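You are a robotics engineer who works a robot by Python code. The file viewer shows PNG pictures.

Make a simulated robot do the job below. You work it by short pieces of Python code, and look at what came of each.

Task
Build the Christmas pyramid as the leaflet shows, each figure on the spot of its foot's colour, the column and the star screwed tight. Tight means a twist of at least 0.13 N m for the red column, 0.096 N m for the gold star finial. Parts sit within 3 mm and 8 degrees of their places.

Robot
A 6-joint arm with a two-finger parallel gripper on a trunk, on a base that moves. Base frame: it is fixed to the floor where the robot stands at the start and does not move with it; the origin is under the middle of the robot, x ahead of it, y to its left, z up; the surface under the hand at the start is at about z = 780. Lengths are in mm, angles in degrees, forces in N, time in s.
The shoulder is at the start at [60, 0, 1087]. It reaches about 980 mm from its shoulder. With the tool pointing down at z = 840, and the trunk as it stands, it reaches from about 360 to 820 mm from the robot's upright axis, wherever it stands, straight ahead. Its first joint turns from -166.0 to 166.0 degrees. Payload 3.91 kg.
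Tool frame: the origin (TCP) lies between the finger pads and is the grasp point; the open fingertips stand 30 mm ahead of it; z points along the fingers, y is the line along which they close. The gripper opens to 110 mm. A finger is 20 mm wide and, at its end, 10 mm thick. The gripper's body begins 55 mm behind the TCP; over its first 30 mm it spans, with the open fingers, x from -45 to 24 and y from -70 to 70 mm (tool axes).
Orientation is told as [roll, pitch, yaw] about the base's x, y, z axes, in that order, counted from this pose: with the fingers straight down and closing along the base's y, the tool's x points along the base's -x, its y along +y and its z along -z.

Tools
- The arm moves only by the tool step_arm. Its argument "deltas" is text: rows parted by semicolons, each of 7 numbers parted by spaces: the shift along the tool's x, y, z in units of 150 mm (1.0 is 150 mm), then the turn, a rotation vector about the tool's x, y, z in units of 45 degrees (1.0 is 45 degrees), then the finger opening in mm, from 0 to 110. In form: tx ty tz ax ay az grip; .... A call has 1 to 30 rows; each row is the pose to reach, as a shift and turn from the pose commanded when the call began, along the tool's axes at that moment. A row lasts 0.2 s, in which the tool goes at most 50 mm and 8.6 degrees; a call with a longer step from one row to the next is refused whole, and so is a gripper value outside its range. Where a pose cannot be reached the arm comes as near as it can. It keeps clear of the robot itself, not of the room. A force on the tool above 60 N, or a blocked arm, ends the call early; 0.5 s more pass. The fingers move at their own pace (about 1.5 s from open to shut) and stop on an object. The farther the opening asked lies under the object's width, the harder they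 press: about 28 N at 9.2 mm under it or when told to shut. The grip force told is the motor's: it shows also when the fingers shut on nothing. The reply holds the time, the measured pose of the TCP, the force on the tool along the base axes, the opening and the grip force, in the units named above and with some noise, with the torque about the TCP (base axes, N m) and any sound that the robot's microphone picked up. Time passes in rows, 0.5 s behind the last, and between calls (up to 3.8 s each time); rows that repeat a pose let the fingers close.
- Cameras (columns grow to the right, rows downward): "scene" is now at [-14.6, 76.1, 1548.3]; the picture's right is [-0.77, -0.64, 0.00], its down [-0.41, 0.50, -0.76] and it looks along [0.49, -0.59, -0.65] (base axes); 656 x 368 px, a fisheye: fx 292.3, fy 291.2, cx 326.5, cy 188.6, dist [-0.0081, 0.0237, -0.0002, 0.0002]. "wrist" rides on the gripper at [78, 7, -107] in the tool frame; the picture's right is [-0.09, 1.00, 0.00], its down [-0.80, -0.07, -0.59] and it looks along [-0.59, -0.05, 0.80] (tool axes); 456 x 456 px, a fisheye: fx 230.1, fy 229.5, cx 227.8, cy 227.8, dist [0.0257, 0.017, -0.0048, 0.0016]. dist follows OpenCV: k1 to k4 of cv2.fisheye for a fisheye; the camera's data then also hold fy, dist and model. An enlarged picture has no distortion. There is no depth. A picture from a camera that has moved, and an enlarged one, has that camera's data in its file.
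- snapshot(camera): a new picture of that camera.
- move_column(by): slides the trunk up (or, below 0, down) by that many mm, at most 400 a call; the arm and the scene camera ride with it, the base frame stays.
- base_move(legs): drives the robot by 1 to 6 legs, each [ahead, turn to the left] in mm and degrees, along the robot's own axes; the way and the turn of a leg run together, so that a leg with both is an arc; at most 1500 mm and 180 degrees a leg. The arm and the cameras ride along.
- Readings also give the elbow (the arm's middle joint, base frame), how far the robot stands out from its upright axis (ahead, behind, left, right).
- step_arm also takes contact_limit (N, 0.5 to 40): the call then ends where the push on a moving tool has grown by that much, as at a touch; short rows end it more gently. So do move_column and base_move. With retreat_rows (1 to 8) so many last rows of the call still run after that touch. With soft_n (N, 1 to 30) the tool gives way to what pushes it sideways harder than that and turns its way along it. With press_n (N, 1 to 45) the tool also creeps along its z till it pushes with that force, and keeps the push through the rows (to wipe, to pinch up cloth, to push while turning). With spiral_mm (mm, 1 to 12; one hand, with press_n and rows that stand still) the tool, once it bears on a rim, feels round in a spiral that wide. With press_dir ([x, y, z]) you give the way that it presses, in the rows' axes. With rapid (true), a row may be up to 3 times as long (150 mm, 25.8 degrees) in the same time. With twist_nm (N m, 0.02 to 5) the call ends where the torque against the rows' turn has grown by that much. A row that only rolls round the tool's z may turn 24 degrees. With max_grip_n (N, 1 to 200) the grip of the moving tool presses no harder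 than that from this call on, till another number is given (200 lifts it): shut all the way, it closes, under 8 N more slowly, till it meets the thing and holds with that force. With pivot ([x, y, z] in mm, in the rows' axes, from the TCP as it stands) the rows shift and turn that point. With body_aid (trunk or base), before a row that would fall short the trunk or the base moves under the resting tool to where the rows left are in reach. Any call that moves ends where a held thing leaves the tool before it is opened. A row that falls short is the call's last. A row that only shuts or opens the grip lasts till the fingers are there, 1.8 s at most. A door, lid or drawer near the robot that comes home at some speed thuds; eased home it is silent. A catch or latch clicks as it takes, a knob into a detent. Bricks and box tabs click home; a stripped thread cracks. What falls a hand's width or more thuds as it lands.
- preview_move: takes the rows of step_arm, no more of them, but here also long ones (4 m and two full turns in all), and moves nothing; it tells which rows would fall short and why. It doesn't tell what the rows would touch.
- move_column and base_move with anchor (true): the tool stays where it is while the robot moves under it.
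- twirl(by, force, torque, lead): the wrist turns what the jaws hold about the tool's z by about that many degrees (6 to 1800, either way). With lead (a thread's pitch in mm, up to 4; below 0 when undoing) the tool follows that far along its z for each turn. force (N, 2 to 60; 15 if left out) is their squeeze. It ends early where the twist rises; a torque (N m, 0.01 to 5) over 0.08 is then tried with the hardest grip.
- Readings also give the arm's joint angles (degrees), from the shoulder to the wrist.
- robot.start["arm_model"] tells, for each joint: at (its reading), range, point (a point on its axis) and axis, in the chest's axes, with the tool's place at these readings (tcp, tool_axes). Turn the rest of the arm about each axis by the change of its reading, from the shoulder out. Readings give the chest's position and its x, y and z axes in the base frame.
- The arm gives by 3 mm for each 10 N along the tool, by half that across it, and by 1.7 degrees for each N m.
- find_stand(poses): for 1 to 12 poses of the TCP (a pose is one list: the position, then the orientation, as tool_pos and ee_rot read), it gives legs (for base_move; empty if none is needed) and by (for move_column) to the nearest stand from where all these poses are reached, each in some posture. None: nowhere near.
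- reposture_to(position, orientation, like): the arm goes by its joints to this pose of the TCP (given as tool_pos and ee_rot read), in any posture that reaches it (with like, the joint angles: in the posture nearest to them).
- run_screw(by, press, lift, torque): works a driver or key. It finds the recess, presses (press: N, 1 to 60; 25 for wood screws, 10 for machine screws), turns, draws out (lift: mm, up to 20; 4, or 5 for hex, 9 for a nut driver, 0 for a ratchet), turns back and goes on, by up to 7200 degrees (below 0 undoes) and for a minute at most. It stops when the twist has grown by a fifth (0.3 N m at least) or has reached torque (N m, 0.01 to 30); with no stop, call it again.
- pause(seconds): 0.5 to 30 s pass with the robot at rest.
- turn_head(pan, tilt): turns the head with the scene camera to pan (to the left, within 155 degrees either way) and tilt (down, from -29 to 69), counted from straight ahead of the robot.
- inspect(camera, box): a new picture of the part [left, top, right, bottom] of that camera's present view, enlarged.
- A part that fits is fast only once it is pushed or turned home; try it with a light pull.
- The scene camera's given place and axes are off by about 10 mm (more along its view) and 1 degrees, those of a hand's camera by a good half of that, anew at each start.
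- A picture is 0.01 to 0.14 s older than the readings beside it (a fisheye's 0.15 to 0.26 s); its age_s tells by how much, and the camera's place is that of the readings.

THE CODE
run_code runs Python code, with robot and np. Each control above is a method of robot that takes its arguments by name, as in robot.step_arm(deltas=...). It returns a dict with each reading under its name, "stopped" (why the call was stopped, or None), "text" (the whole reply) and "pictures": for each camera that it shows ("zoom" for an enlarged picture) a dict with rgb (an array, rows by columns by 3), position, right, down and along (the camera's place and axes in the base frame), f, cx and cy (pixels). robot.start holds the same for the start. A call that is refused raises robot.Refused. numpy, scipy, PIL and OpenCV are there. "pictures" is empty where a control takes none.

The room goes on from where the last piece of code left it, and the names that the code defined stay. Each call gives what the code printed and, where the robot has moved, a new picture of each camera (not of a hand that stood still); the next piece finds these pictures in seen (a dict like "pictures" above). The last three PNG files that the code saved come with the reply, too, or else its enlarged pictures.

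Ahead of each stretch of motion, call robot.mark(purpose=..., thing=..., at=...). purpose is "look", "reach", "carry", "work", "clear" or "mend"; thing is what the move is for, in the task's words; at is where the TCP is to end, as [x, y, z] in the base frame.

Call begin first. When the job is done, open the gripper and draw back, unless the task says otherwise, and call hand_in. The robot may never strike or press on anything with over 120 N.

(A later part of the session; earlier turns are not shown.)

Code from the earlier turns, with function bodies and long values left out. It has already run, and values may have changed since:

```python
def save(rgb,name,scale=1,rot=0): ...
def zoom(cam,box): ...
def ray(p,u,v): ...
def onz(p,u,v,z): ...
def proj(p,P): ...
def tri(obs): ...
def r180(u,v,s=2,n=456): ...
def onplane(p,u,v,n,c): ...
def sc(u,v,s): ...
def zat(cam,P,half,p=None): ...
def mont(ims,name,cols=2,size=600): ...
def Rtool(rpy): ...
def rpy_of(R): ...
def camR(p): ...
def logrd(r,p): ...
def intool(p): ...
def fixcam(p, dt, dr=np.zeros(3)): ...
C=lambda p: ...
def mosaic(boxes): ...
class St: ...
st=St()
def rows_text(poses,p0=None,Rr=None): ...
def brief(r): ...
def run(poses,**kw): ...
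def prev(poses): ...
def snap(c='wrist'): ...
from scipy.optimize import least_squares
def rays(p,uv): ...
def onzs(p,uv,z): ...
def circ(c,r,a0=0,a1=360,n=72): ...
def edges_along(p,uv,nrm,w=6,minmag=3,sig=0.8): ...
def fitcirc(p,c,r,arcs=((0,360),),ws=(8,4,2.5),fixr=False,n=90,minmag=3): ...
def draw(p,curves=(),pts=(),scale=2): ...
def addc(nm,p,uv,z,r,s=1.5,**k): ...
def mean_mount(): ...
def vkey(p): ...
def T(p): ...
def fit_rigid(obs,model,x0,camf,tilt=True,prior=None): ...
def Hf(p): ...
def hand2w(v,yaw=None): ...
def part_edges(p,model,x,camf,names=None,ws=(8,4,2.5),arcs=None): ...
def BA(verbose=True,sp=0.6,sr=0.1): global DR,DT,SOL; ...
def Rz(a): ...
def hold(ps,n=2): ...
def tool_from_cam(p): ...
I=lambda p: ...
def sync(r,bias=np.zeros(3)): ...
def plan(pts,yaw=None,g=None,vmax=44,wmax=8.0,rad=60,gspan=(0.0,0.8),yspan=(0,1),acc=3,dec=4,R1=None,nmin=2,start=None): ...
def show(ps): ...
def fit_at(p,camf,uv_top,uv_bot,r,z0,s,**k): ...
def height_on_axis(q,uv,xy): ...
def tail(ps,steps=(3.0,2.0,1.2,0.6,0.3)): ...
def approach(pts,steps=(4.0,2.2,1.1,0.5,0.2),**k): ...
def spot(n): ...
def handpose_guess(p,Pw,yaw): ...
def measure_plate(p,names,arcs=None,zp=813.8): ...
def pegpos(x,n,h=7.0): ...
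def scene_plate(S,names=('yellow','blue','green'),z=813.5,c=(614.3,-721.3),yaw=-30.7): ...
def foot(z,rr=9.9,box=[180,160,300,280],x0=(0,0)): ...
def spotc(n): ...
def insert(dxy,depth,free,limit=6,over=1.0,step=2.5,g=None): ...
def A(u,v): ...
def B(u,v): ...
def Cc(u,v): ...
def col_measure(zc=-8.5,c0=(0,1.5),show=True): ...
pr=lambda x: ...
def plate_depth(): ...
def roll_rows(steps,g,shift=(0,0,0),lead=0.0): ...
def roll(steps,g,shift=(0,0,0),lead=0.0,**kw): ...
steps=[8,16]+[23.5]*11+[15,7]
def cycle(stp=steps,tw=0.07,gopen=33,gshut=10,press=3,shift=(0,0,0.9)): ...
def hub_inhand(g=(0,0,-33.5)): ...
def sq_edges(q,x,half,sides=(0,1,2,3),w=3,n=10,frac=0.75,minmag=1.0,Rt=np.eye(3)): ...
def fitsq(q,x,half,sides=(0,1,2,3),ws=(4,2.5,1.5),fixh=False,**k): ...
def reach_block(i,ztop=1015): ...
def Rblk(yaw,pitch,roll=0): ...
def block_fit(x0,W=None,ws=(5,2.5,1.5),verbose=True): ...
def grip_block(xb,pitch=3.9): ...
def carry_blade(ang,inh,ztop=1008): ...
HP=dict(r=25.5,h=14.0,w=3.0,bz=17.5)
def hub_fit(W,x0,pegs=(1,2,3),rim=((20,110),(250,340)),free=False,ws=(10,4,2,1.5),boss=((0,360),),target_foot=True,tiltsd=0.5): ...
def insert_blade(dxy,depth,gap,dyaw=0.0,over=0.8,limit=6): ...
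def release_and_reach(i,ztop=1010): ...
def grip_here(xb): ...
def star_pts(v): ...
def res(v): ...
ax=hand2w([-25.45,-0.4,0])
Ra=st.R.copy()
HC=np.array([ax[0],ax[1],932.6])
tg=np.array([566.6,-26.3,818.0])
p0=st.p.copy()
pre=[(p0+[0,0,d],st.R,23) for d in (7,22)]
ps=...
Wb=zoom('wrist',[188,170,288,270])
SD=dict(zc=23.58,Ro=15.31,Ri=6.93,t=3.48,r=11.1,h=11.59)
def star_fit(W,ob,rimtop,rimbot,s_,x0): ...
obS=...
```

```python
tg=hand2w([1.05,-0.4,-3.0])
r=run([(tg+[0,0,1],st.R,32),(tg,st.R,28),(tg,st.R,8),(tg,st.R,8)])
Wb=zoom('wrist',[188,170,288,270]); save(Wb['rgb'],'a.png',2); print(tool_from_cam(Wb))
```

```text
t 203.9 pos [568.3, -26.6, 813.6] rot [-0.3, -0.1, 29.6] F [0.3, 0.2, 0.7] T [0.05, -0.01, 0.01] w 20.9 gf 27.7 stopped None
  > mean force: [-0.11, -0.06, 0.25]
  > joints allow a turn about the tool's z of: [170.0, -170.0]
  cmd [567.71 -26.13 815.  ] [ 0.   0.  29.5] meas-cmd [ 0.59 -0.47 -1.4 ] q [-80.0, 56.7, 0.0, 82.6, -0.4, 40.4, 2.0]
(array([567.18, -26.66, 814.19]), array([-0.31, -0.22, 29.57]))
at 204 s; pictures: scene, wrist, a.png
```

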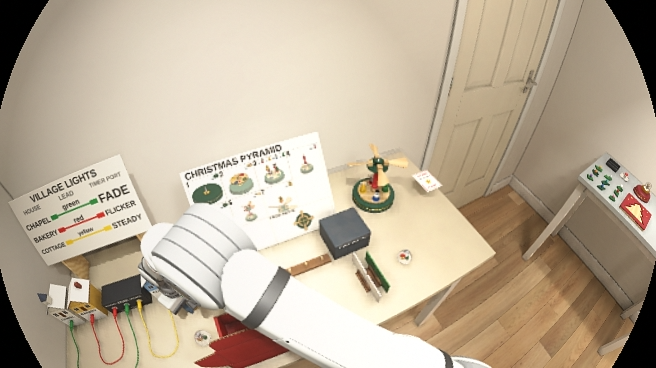

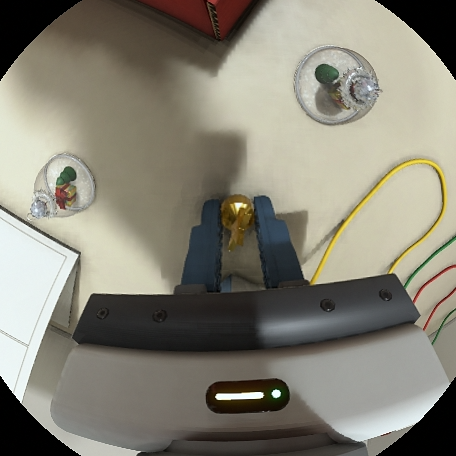

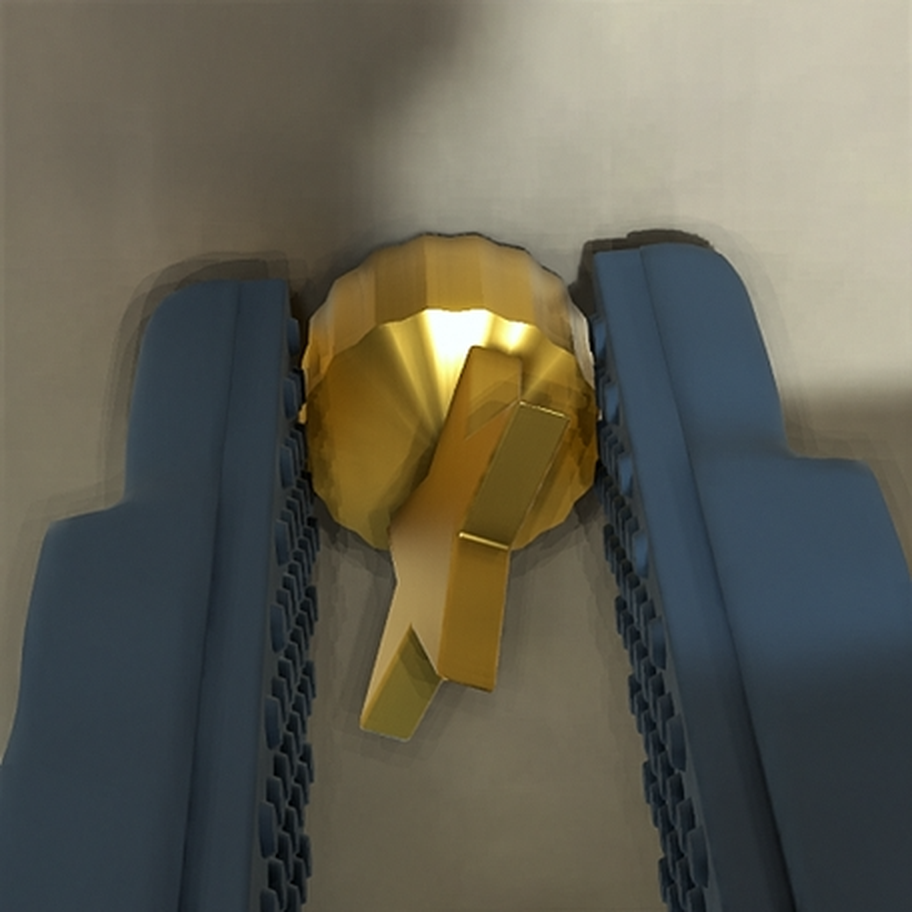

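```python
st.yaw=29.5
ps=approach([[567.71,-26.13,1000],[578,-420,1025],[616.6,-719.0,1030],[616.6,-719.0,998.5]],yaw=134,rad=[75,150,22],vmax=48,yspan=(0.17,0.93),steps=(3.0,1.4,0.5,0.15))
print(len(ps)); show(ps); prev(ps[:30])
print(SD, HP)
print(steps)
```

```text
26
    [567.71 -26.13 825.64] 29.5 8.0
    [567.71 -26.13 851.48] 29.5 8.0
    [567.71 -26.13 892.51] 29.5 8.0
    [567.73 -26.8  938.09] 29.5 8.0
    [568.14 -42.74 980.06] 32.7 8.0
    [ 569.16  -81.72 1002.04] 39.9 8.0
    [ 570.35 -127.03 1006.4 ] 47.1 8.0
    [ 571.53 -172.52 1009.29] 54.2 8.0
    [ 572.72 -218.01 1012.18] 61.4 8.0
    [ 573.91 -263.5  1015.07] 68.6 8.0
    [ 575.37 -308.99 1017.83] 75.8 8.0
    [ 577.51 -354.47 1020.29] 83.0 8.0
    [ 580.36 -399.92 1022.42] 90.2 8.0
    [ 583.92 -445.34 1024.22] 97.3 8.0
    [ 588.19 -490.71 1025.7 ] 104.5 8.0
    [ 593.17 -536.02 1026.85] 111.7 8.0
    [ 598.82 -581.25 1027.7 ] 118.9 8.0
    [ 604.65 -626.47 1028.45] 126.1 8.0
    [ 610.49 -671.68 1029.21] 133.2 8.0
    [ 615.48 -710.29 1026.99] 134.0 8.0
    [ 616.6  -718.98 1009.49] 134.0 8.0
    [ 616.6  -719.   1003.55] 134.0 8.0
    [ 616.6  -719.   1000.55] 134.0 8.0
    [ 616.6  -719.    999.15] 134.0 8.0
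    [ 616.6  -719.    998.65] 134.0 8.0
    [ 616.6 -719.   998.5] 134.0 8.0
26 rows: every row is in reach
{'zc': 23.58, 'Ro': 15.31, 'Ri': 6.93, 't': 3.48, 'r': 11.1, 'h': 11.59} {'r': 25.55, 'h': 13.7, 'w': 2.9, 'bz': 17.0}
[8, 16, 23.5, 23.5, 23.5, 23.5, 23.5, 23.5, 23.5, 23.5, 23.5, 23.5, 23.5, 15, 7]
at 204 s; pictures: scene, wrist
```

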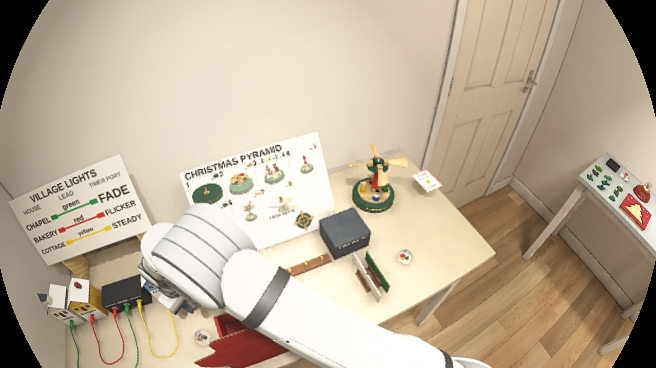

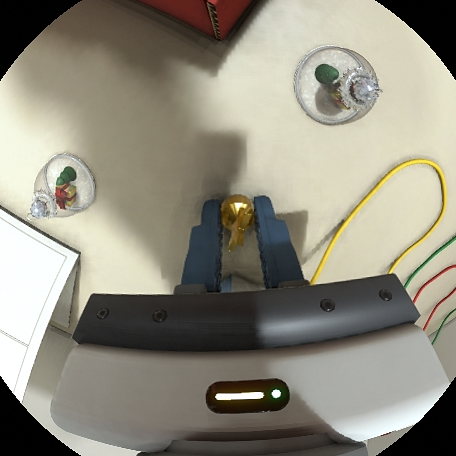

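```python
robot.mark(purpose='carry',thing='gold star finial',at=[616.6,-719.0,998.5])
r=run(ps); st.yaw=134
W1=zoom('wrist',[170,105,300,235]); W2=zoom('wrist',[188,150,288,250]); S1=zoom('scene',[335,115,425,205])
```

```text
t 209.2 pos [616.5, -719.7, 997.7] rot [-0.2, 0.3, 134.1] F [-0.3, 0.1, -0.9] T [0.02, 0.02, 0.01] w 20.9 gf 28.6 stopped None
  > joints allow a turn about the tool's z of: [330.0, 0.0]
  cmd [ 616.6 -719.   998.5] [  0.   0. 134.] meas-cmd [-0.1 -0.7 -0.8] q [-16.4, 50.8, 0.0, 61.9, 0.2, 66.9, -166.4]
at 209 s; pictures: scene, wrist, 373_zoom.png, 374_zoom.png, 375_zoom.png
```

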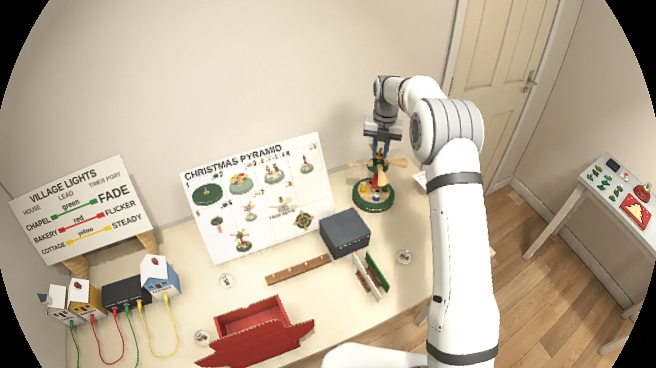

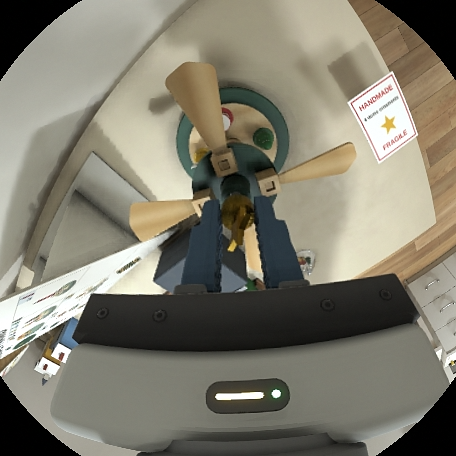

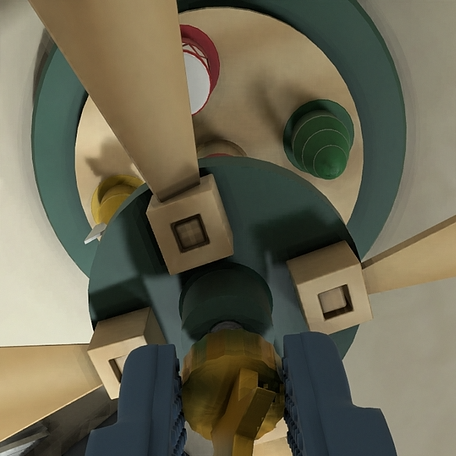

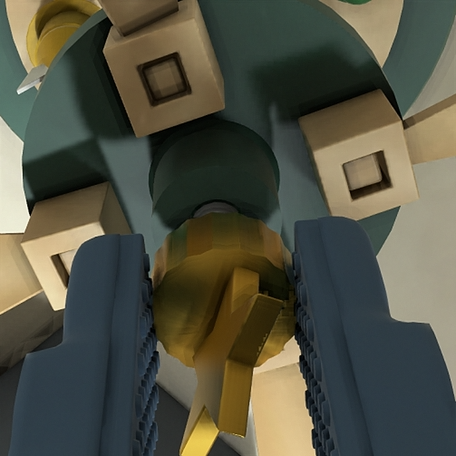

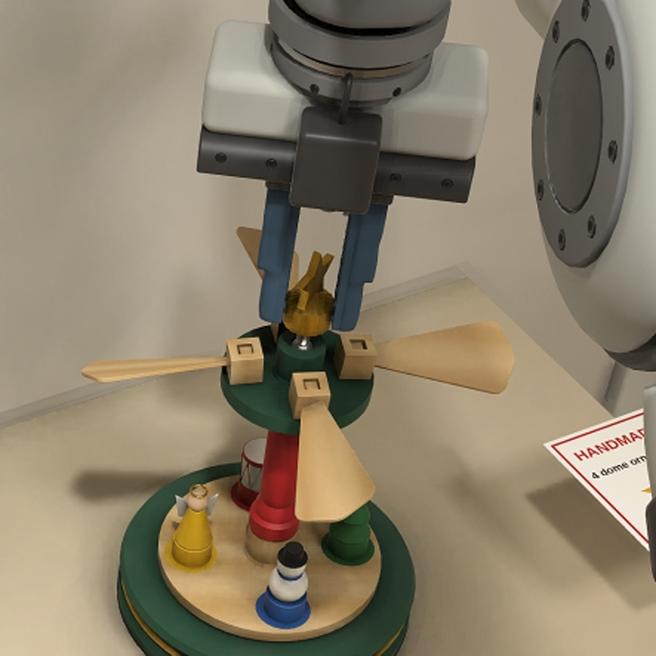

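```python
from PIL import Image
W3=zoom('wrist',[210,170,266,226]); S2=zoom('scene',[364,148,392,176])
def bright(p,gam=0.55,s=2,name='a.png'):
    a=(np.clip(p['rgb']/255.,0,1)**gam*255).astype(np.uint8)
    im=Image.fromarray(a); im=im.resize((im.width*s,im.height*s),Image.BICUBIC); im.save(name); return im
bright(W3,0.5,2,'w3.png'); bright(S2,0.7,1,'s2.png')
x,peg,img=hub_fit(W1,[0.3,0,932.6-998.5,15],pegs=(),rim=((-75,-15),(20,75)),boss=())
print(x)
save(img,'h.png') if not isinstance(img,Image.Image) else img.save('h.png')
```

```text
hub [ 11.49  -0.5  -74.38  85.48   0.62  -0.02] dims [25.55 13.7   2.9  17.  ] med 0.28 peg top [ 13.5   24.82 -60.4 ]
[ 11.49  -0.5  -74.38  85.48   0.62  -0.02  25.55  13.7    2.9   17.  ]
at 209 s; pictures: w3.png, s2.png, h.png
```

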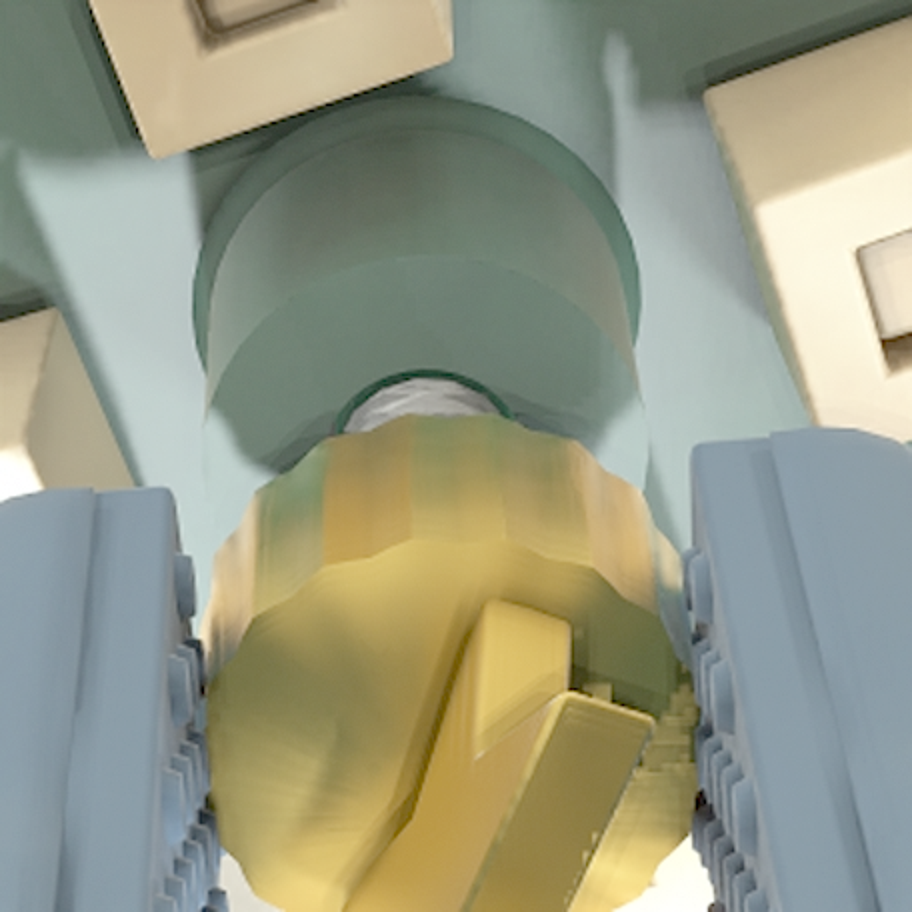

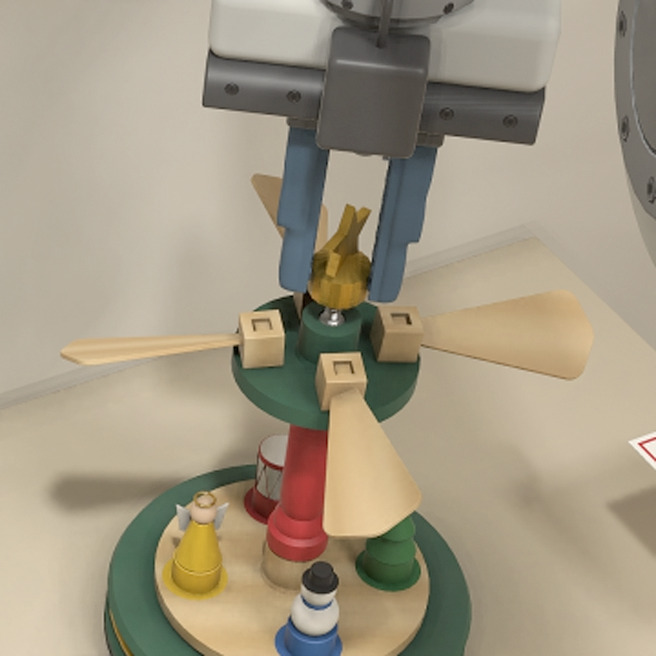

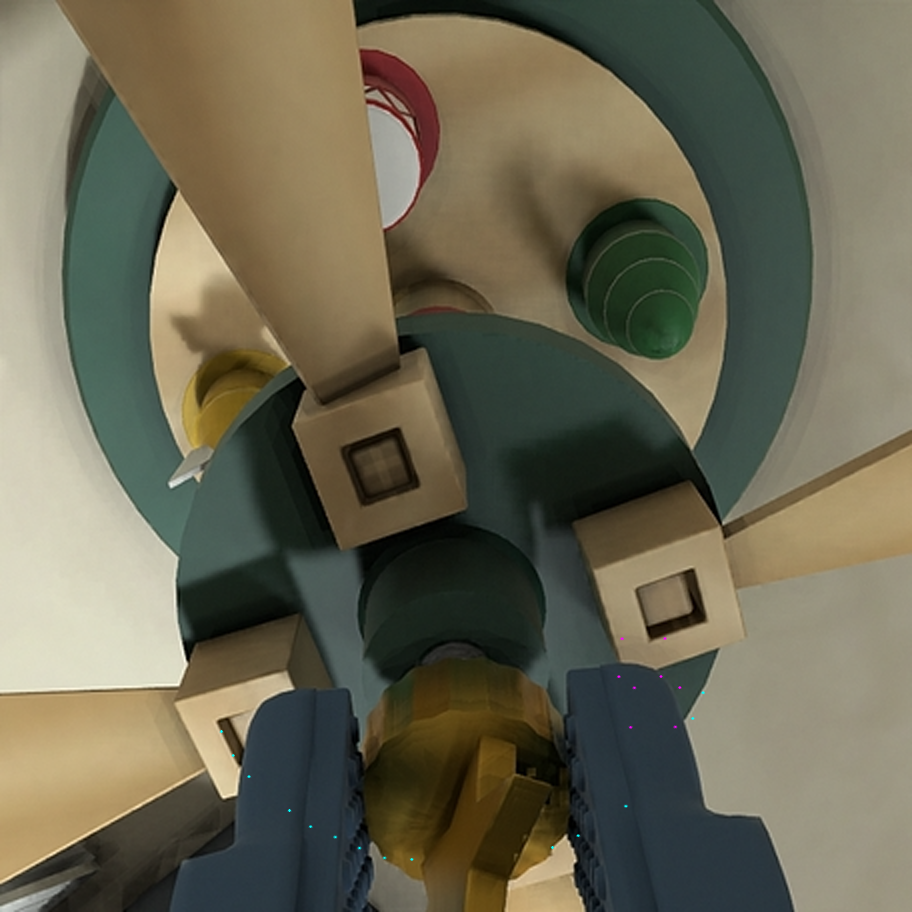

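```python
x,peg,img=hub_fit(W1,[0.3,0,932.6-998.5,15],pegs=(),rim=((122,178),(215,268)),boss=(),ws=(6,3,2,1.5),tiltsd=0.05)
print(x)
save(img,'h.png') if not isinstance(img,Image.Image) else img.save('h.png')
q=Hf(W3)
def circ(pts,z,r=None,s=2):
    X=onzs(q,[sc(*p,s) for p in pts],z)
    if r is None:
        f=least_squares(lambda v:np.hypot(X[:,0]-v[0],X[:,1]-v[1])-v[2],[0,0,8]); 
    else: f=least_squares(lambda v:np.hypot(X[:,0]-v[0],X[:,1]-v[1])-r,[0,0])
    return f.x.round(2), np.std(f.fun).round(2)
hz=x[2]
print('boss top',circ([(207,420),(240,352),(300,296),(370,264),(440,255),(510,265),(570,300),(620,358),(642,410)],hz+17,10.97),circ([(207,420),(240,352),(300,296),(370,264),(440,255),(510,265),(570,300),(620,358),(642,410)],hz+17))
print('bore',circ([(333,430),(350,401),(385,376),(425,368),(465,376),(498,396),(514,418)],hz+17))
print('shoulder',circ([(345,430),(360,406),(390,385),(425,378),(460,385),(488,402),(500,415)],hz+17))
rb=[(213,568),(255,494),(326,438),(413,415),(503,418),(580,440),(645,492),(680,565)]
rt=[(207,690),(254,615),(326,563),(413,541),(503,541),(590,566),(655,610),(692,680)]
for z in (-33.8,):
    print('star bottom',circ(rb,z,11.1),circ(rb,z)); print('star top',circ(rt,z+11.59,11.1),circ(rt,z+11.59))
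```

```text
hub [    0.25    -0.39   -65.41 39060.28     0.       0.  ] dims [25.55 13.7   2.9  17.  ] med 0.1 peg top [-25.3   -0.52 -51.71]
[    0.25    -0.39   -65.41 39060.28     0.       0.      25.55    13.7      2.9     17.  ]
boss top (array([ 0.34, -0.32]), np.float64(0.1)) (array([ 0.22, -0.31, 10.87]), np.float64(0.09))
bore (array([ 0.05, -0.35,  4.78]), np.float64(0.02))
shoulder (array([ 0.03, -0.34,  4.22]), np.float64(0.02))
star bottom (array([1.07, 0.09]), np.float64(0.09)) (array([ 1.14,  0.09, 11.16]), np.float64(0.09))
star top (array([ 0.79, -0.11]), np.float64(0.1)) (array([ 0.75, -0.11, 11.07]), np.float64(0.1))
at 209 s; pictures: h.png
```

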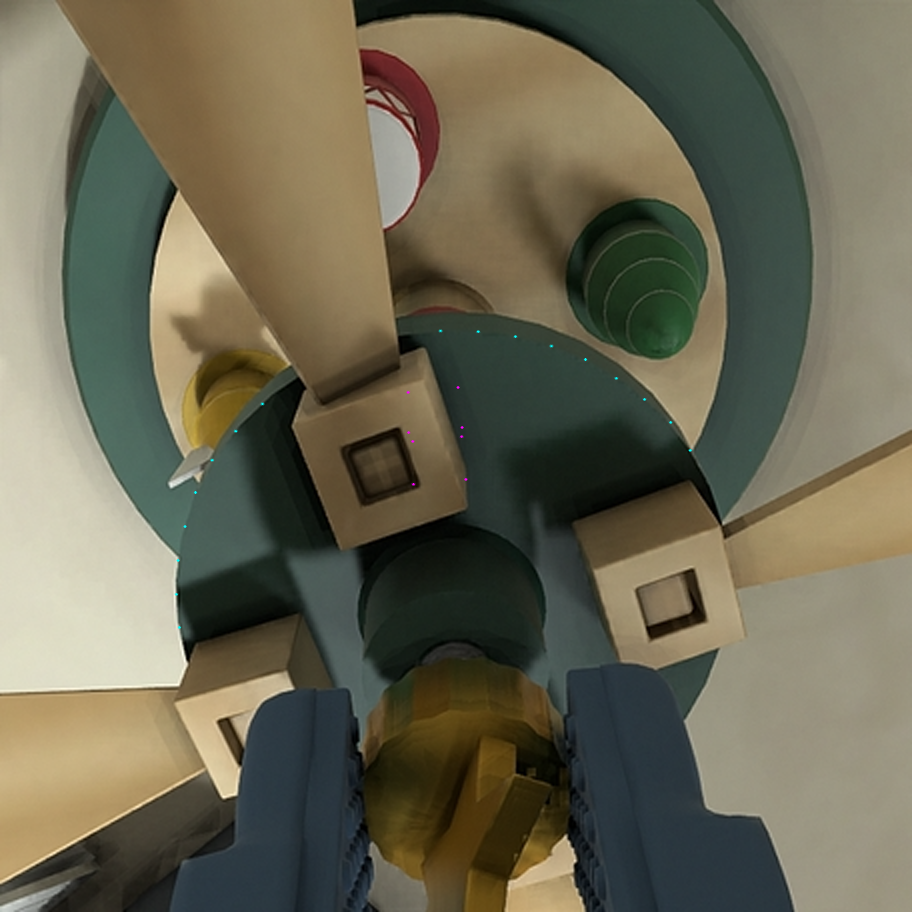

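```python
tgt=hand2w([-0.2,-0.35,0]); p0=st.p.copy()
robot.mark(purpose='carry',thing='gold star finial',at=[float(tgt[0]),float(tgt[1]),987.5])
dz=np.cumsum([1.5,2,2,2,1.5,1.2,1,1,0.8])
ps=[(np.r_[tgt[:2],p0[2]-d],st.R,8) for d in dz]
r=run(ps,contact_limit=4)
print(r['text'][:700])
W1=zoom('wrist',[170,105,300,235]); S1=zoom('scene',[335,115,425,205]); W3=zoom('wrist',[210,170,266,226]); bright(W3,0.5,2,'w3.png'); bright(S1,0.8,1,'s2.png')
x,peg,img=hub_fit(W1,[0.3,0,-65.4+(997.7-r['tool_pos'][2]),15],pegs=(),rim=((122,178),(215,268)),boss=(),ws=(6,3,2,1.5),tiltsd=0.05)
save(img,'h.png') if not isinstance(img,Image.Image) else img.save('h.png')
```

```text
t 211.4 pos [617.0, -718.9, 988.1] rot [-0.3, 0.5, 134.0] F [1.1, 0.1, 1.1] T [0.01, 0.04, 0.0] w 20.9 gf 28.0 stopped stopped in row 9: the force on the tool changed by as much as was asked; the commanded pose now lies on the row's line, as far along as the tool got
  > joints allow a turn about the tool's z of: [330.0, 0.0]
  > stopped in row 9: the force on the tool changed by as much as was asked; the commanded pose now lies on the row's line, as far along as the tool got
  cmd [ 616.99 -718.9   985.5 ] [  0.   0. 134.] meas-cmd [0.01 0.   2.6 ] q [-16.4, 51.4, 0.0, 62.2, 0.2, 66.0, -166.3]
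time_s: 211.4
tool_pos: [617.0, -718.9, 988.1]
ee_rot: [-0.3, 0.5, 134.0]
contact_force: [1.1, 0.1, 1.1]
torque: [0.01, 0.04, 0.0]
gripper_width: 20.9
grip_force: 28.0
joint angles: [-16.4, 51.4, 0.0, 62.2, 0.2, 66.0, -166.3]
elbow: [316.2, -531.2, 1305.5]
joints allow a turn about the tool's z of: [330.0, 0.0]
trunk travel left (down, up): [-512.0, 98.0]
robot x, y, heading: [-4.3, -306.2, -48.8]
stands out: [826.0, 260.0, 263.0, 263.0]
chest position: [-7.2, -304.2, 1087.8]
chest axes: [[0.6596, -0.7516, -0.0001], [0.7516, 0.6596, 0.0], [0.0001, -0.0001, 1.0]]
head pan, tilt: [14.9, 46.0]
stopped in row 9: the force on the tool changed by as much as was asked; the commanded pose now lies o
hub [     0.47     -0.14    -61.76 401241.6      -0.01     -0.  ] dims [25.55 13.7   2.9  17.  ] med 0.28 peg top [-23.29  -9.54 -48.06]
at 211 s; pictures: scene, wrist, w3.png, s2.png, h.png
```

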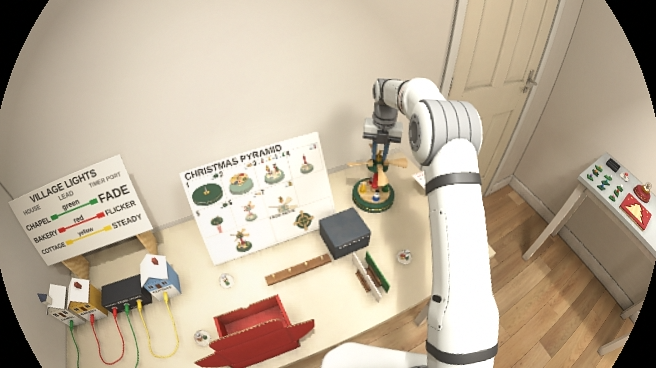

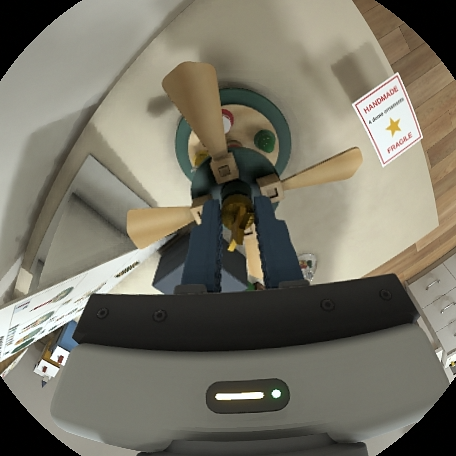

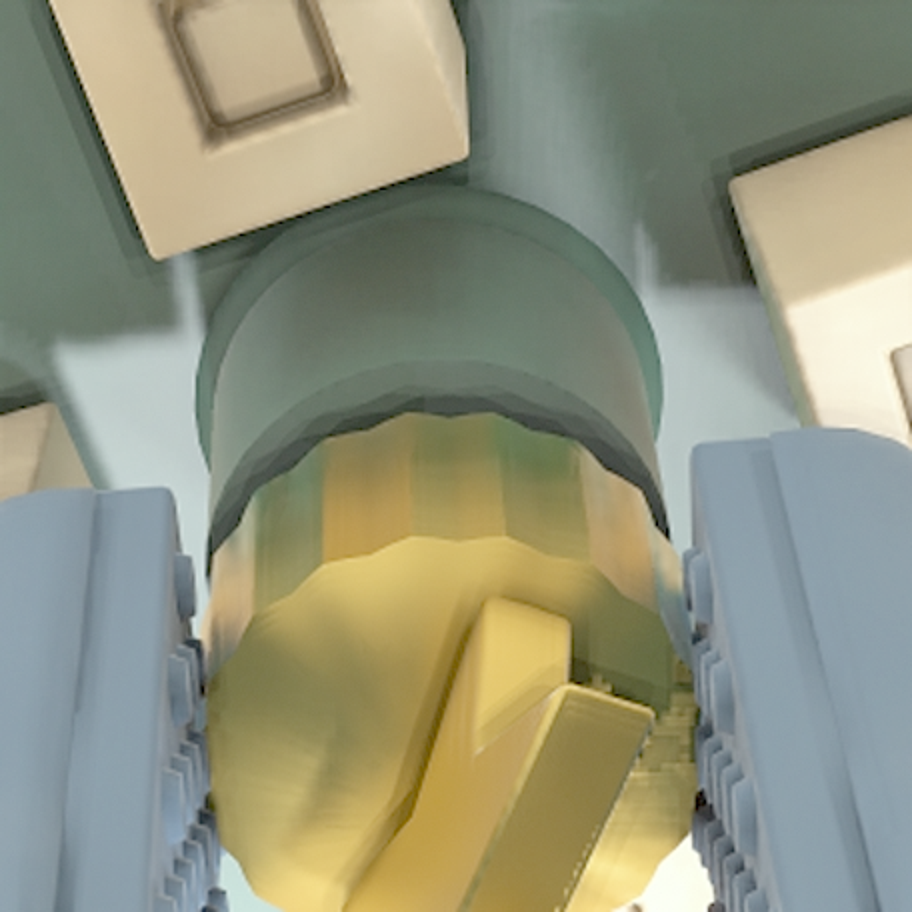

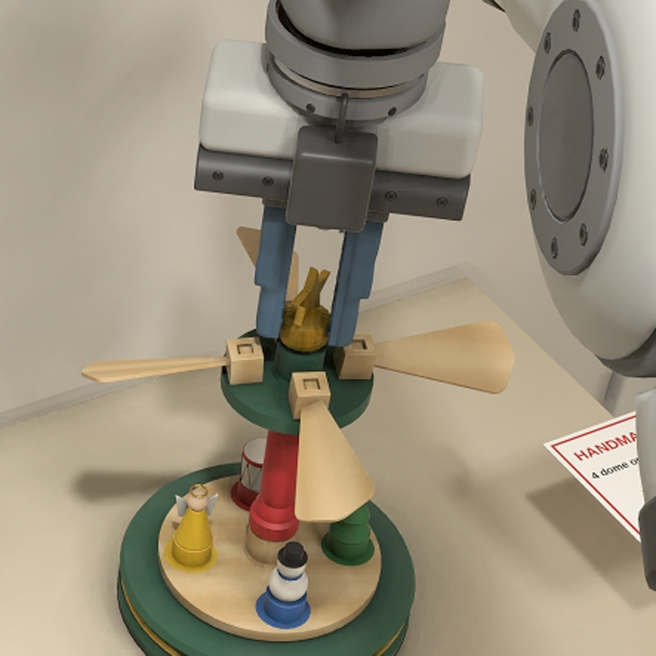

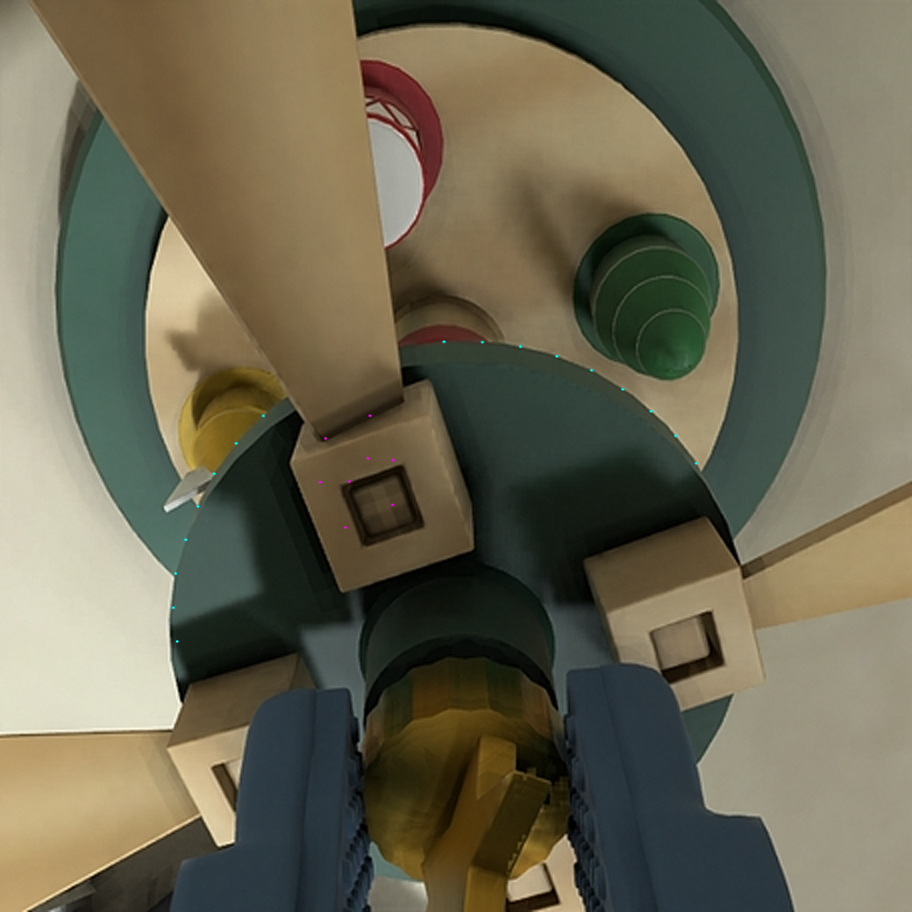

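```python
st.p=np.array([616.99,-718.9,988.3]); st.yaw=134
stp=[8,16]+[23.5]*12+[15,9,4]
txt,tot=roll_rows(stp,8); pv=robot.preview_move(deltas=txt)['text']; print(tot,pv[:200])
if 'every row' in pv:
    robot.mark(purpose='work',thing='gold star finial',at=[617.0,-718.9,987.0])
    r=roll(stp,8,press_n=3,twist_nm=0.06,max_grip_n=10)
    print(r['text'][-500:])
    W1=zoom('wrist',[170,105,300,235]); S1=zoom('scene',[335,115,425,205]); W3=zoom('wrist',[210,170,266,226]); bright(W3,0.5,2,'w3.png'); bright(S1,0.8,1,'s2.png'); bright(W1,0.7,2,'w1.png')
```

```text
334.0 every row is in reach
t 215.7 pos [617.0, -719.5, 987.6] rot [0.1, 0.4, 160.1] F [2.2, -1.7, 1.0] T [-0.06, -0.04, 0.01] w 21.4 gf 10.7 stopped None
  > joints allow a turn about the tool's z of: [0.0, -340.0]
  turned 334.0 of 334.0 yaw -200.0 q [-16.5, 51.4, 0.0, 62.4, 0.0, 65.8, 167.7]

torque: [-0.06, -0.04, 0.01]
gripper_width: 21.4
grip_force: 10.7
joint angles: [-16.5, 51.4, 0.0, 62.4, 0.0, 65.8, 167.7]
elbow: [316.2, -531.2, 1305.5]
joints allow a turn about the tool's z of: [0.0, -340.0]
trunk travel left (down, up): [-512.0, 98.0]
robot x, y, heading: [-4.3, -306.2, -48.8]
stands out: [820.0, 260.0, 263.0, 263.0]
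chest position: [-7.0, -304.3, 1087.8]
chest axes: [[0.6596, -0.7516, -0.0004], [0.7516, 0.6596, -0.0001], [0.0003, -0.0002, 1.0]]
head pan, tilt: [14.9, 46.0]
at 216 s; pictures: scene, wrist, w3.png, s2.png, w1.png
```

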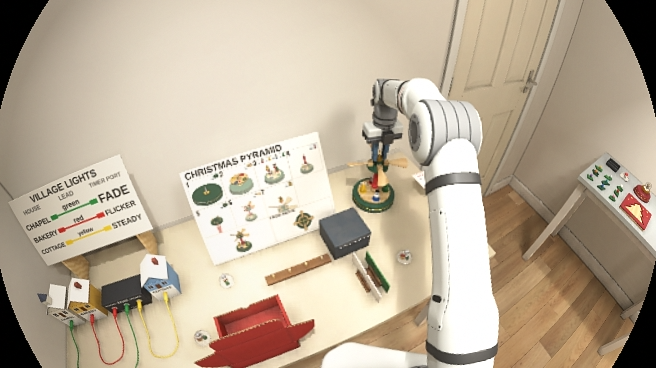

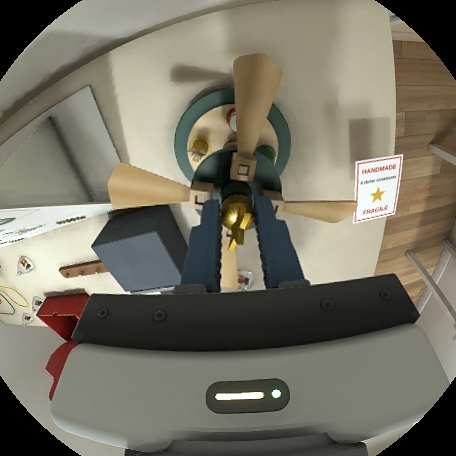

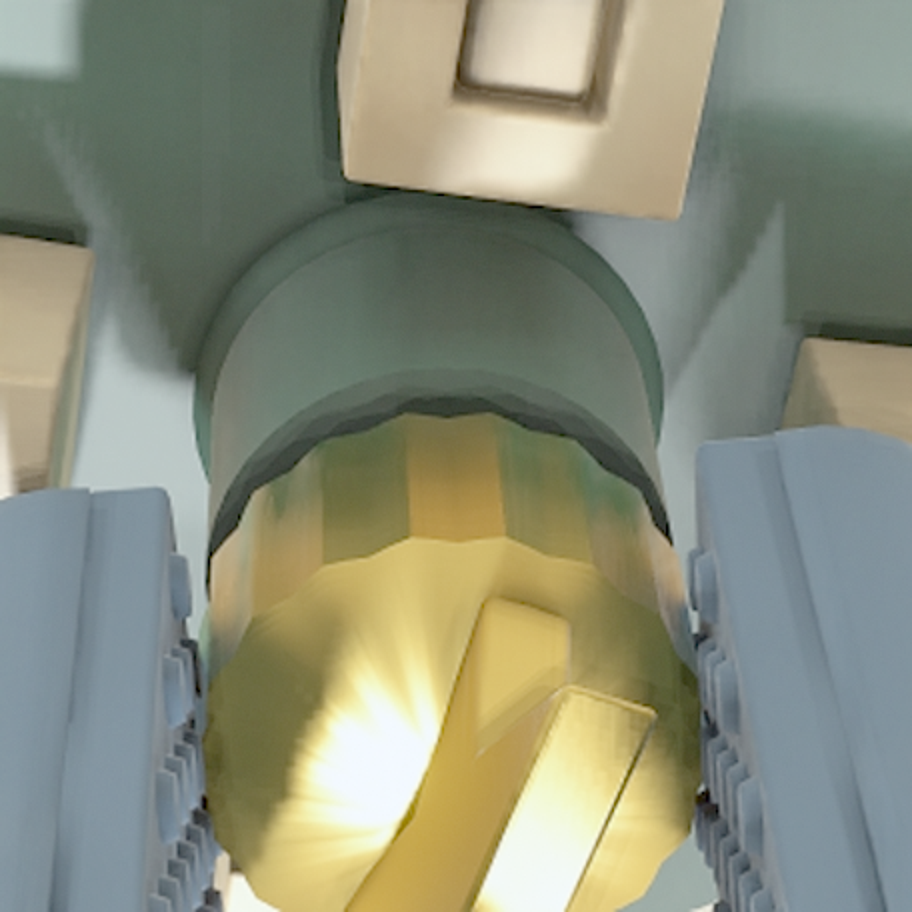

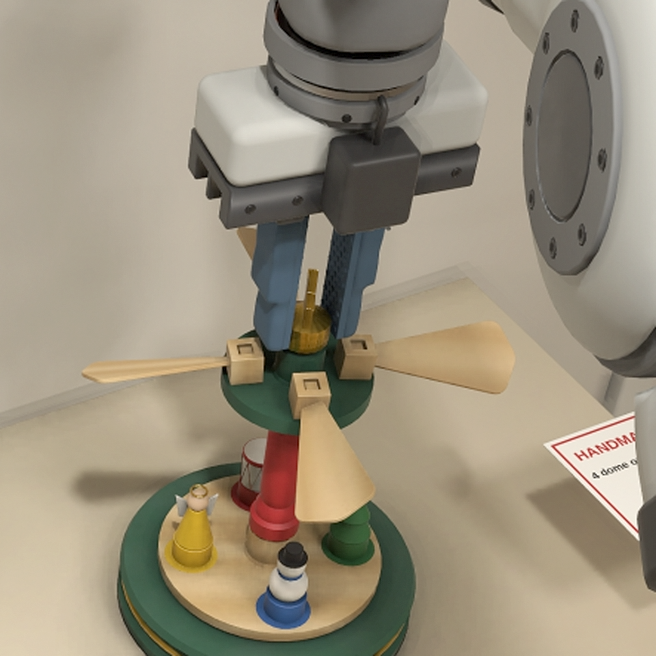

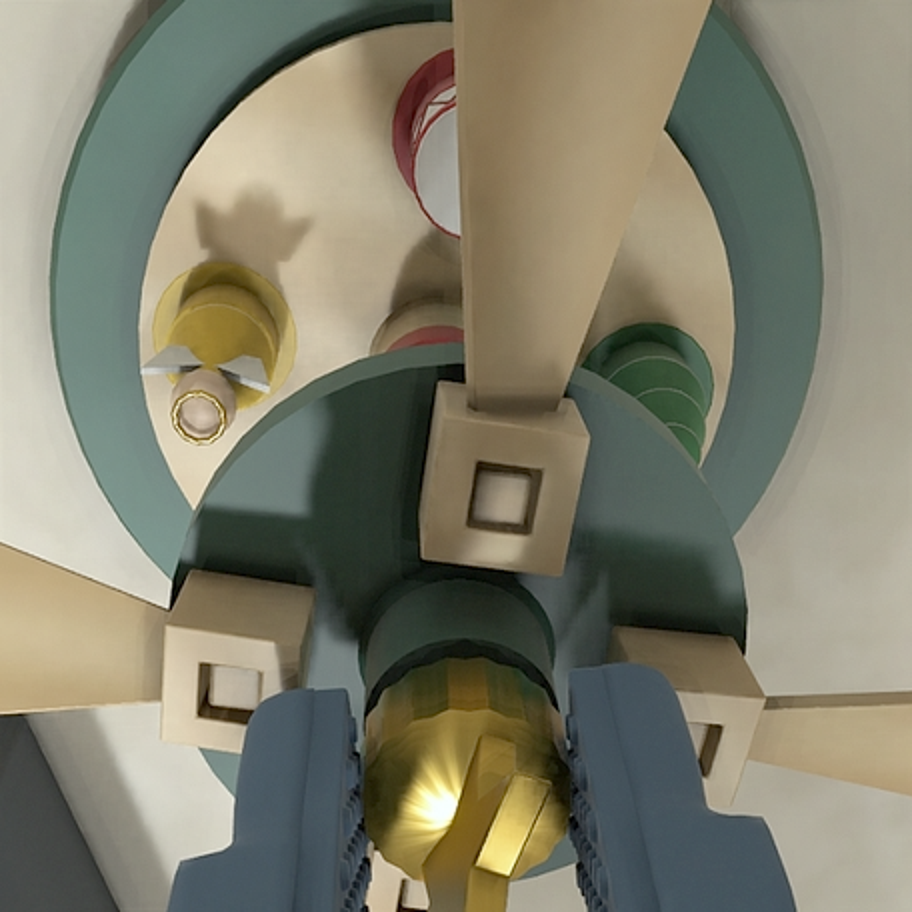

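```python
robot.mark(purpose='work',thing='gold star finial',at=[617.0,-718.9,986.5])
r=cycle(stp,tw=0.06,gopen=37,gshut=8,press=3,shift=(0,0,1.1))
print(r['text'][:260])
def look():
    global W1,S1,W3
    W1=zoom('wrist',[170,105,300,235]); S1=zoom('scene',[335,115,425,205]); W3=zoom('wrist',[210,170,266,226]); bright(W3,0.5,2,'w3.png'); bright(S1,0.8,1,'s2.png'); bright(W1,0.7,2,'w1.png')
look()
```

```text
t 221.7 pos [616.5, -719.2, 987.2] rot [0.1, 0.3, 134.2] F [-1.3, 0.3, 0.1] T [-0.01, 0.01, 0.0] w 21.4 gf 7.9 stopped None
  > joints allow a turn about the tool's z of: [330.0, 0.0]
  turned -334.1 of -334.0 yaw 134.0 q [-16.5, 51.5, 0.0, 62.3, 0.0, 66.0, -166.4]
t 225.9 pos [615.3, -718.9, 985.2] rot [0.0, 0.2, 159.6] F [0.0, 0.4, 3.3] T [0.01, 0.01, 0.04] w 21.4 gf 8.1 stopped None
  > joints allow a turn about the tool's z of: [0.0, -340.0]
  turned 334.5 of 334.0 yaw -200.0 q [-16.5, 51.6, 0.0, 62.4, -0.1, 65.8, 168.1]
time_s: 225.9
tool_pos: [615.3, -718.9, 985.2]
ee_rot: [0.0, 0.2, 159.6]
contact_force: [0.0, 0.4, 3.3]
torque: [0.01, 0.01, 0.04]
gripper_width: 21.4
grip_force: 8.1
joint angles: [-16.5, 51.6, 0.0, 62.4, -0.1, 65.8, 168.1]
elbow: [317.7, -529.3, 1303.3]
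join
at 226 s; pictures: scene, wrist, w3.png, s2.png, w1.png
```

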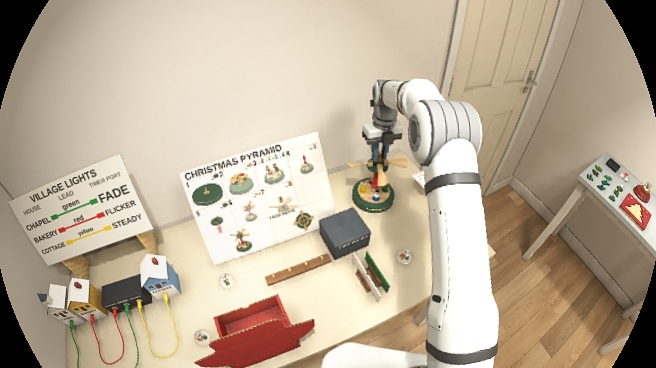

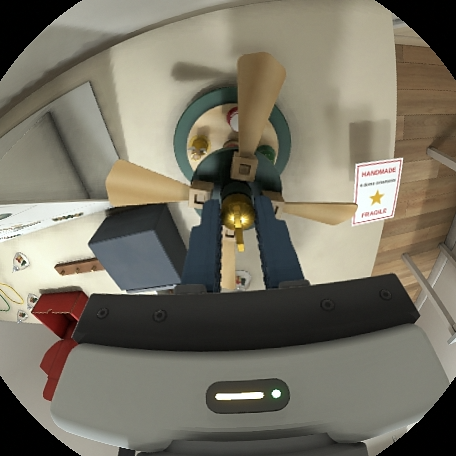

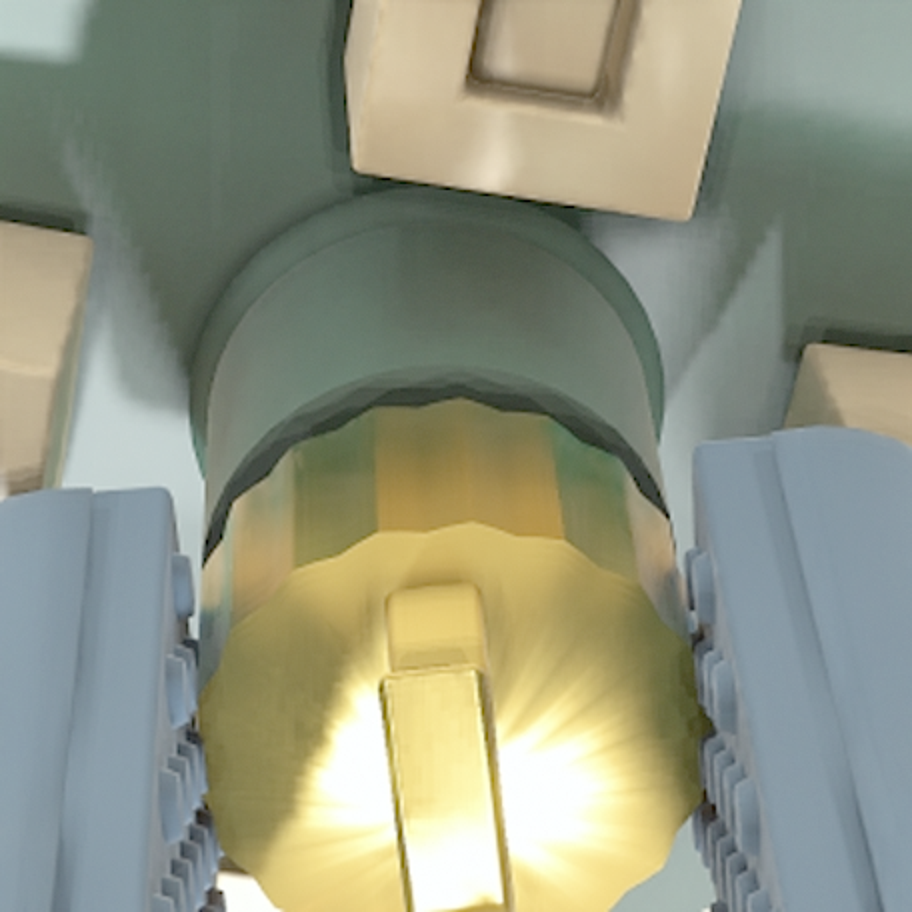

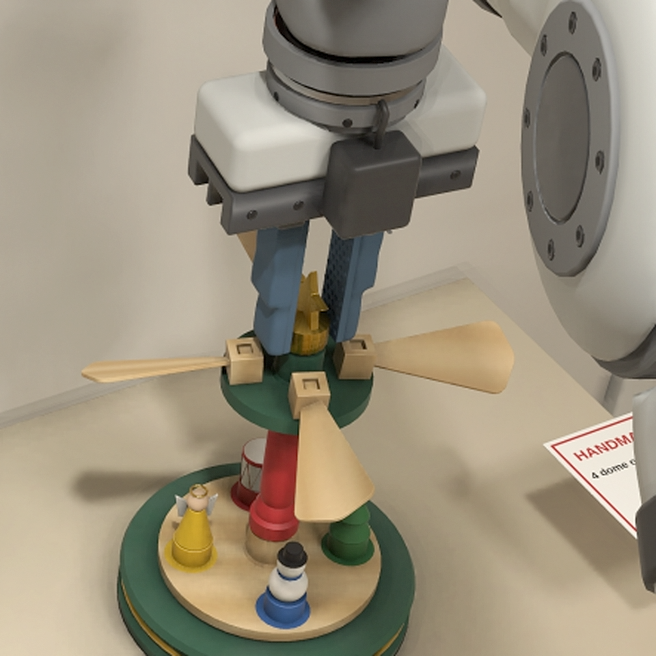

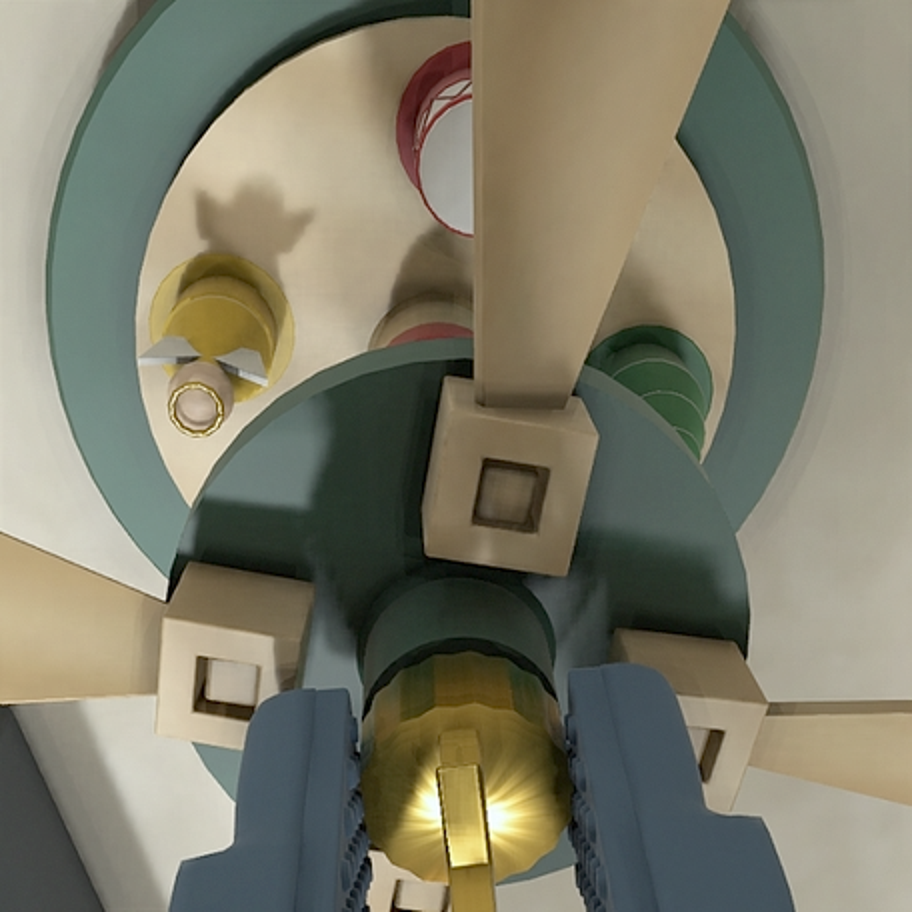

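```python
x,peg,img=hub_fit(W1,[-1,0,-53.0,15],pegs=(),rim=((118,150),(188,245)),boss=(),ws=(4,3,2,1.5),tiltsd=0.05)
save(img,'h.png') if not isinstance(img,Image.Image) else img.save('h.png')
q=Hf(W3); hz=x[2]
bt=[(205,545),(235,475),(300,410),(370,376),(440,367),(510,376),(580,412),(640,470),(668,520)]
print('boss top',circ(bt,hz+17,10.97),circ(bt,hz+17))
rb=[(229,530),(296,446),(374,406),(460,398),(553,416),(630,470),(672,525)]
rt=[(235,630),(297,567),(378,531),(470,521),(563,540),(636,582),(684,650)]
for z in (-33.8,-33,-32):
    print(z,'star bottom',circ(rb,z,11.1),'top',circ(rt,z+11.59,11.1))
```

```text
hub [  -0.35   -0.18  -52.55 -107.37   -0.     -0.  ] dims [25.55 13.7   2.9  17.  ] med 0.04 peg top [ -7.98 -24.57 -38.85]
boss top (array([-0.21, -0.18]), np.float64(0.11)) (array([-0.4 , -0.17, 10.82]), np.float64(0.09))
-33.8 star bottom (array([0.46, 0.19]), np.float64(0.1)) top (array([ 0.13, -0.06]), np.float64(0.09))
-33 star bottom (array([0.06, 0.18]), np.float64(0.12)) top (array([-0.31, -0.07]), np.float64(0.11))
-32 star bottom (array([-0.44,  0.17]), np.float64(0.13)) top (array([-0.86, -0.08]), np.float64(0.13))
at 226 s; pictures: h.png
```

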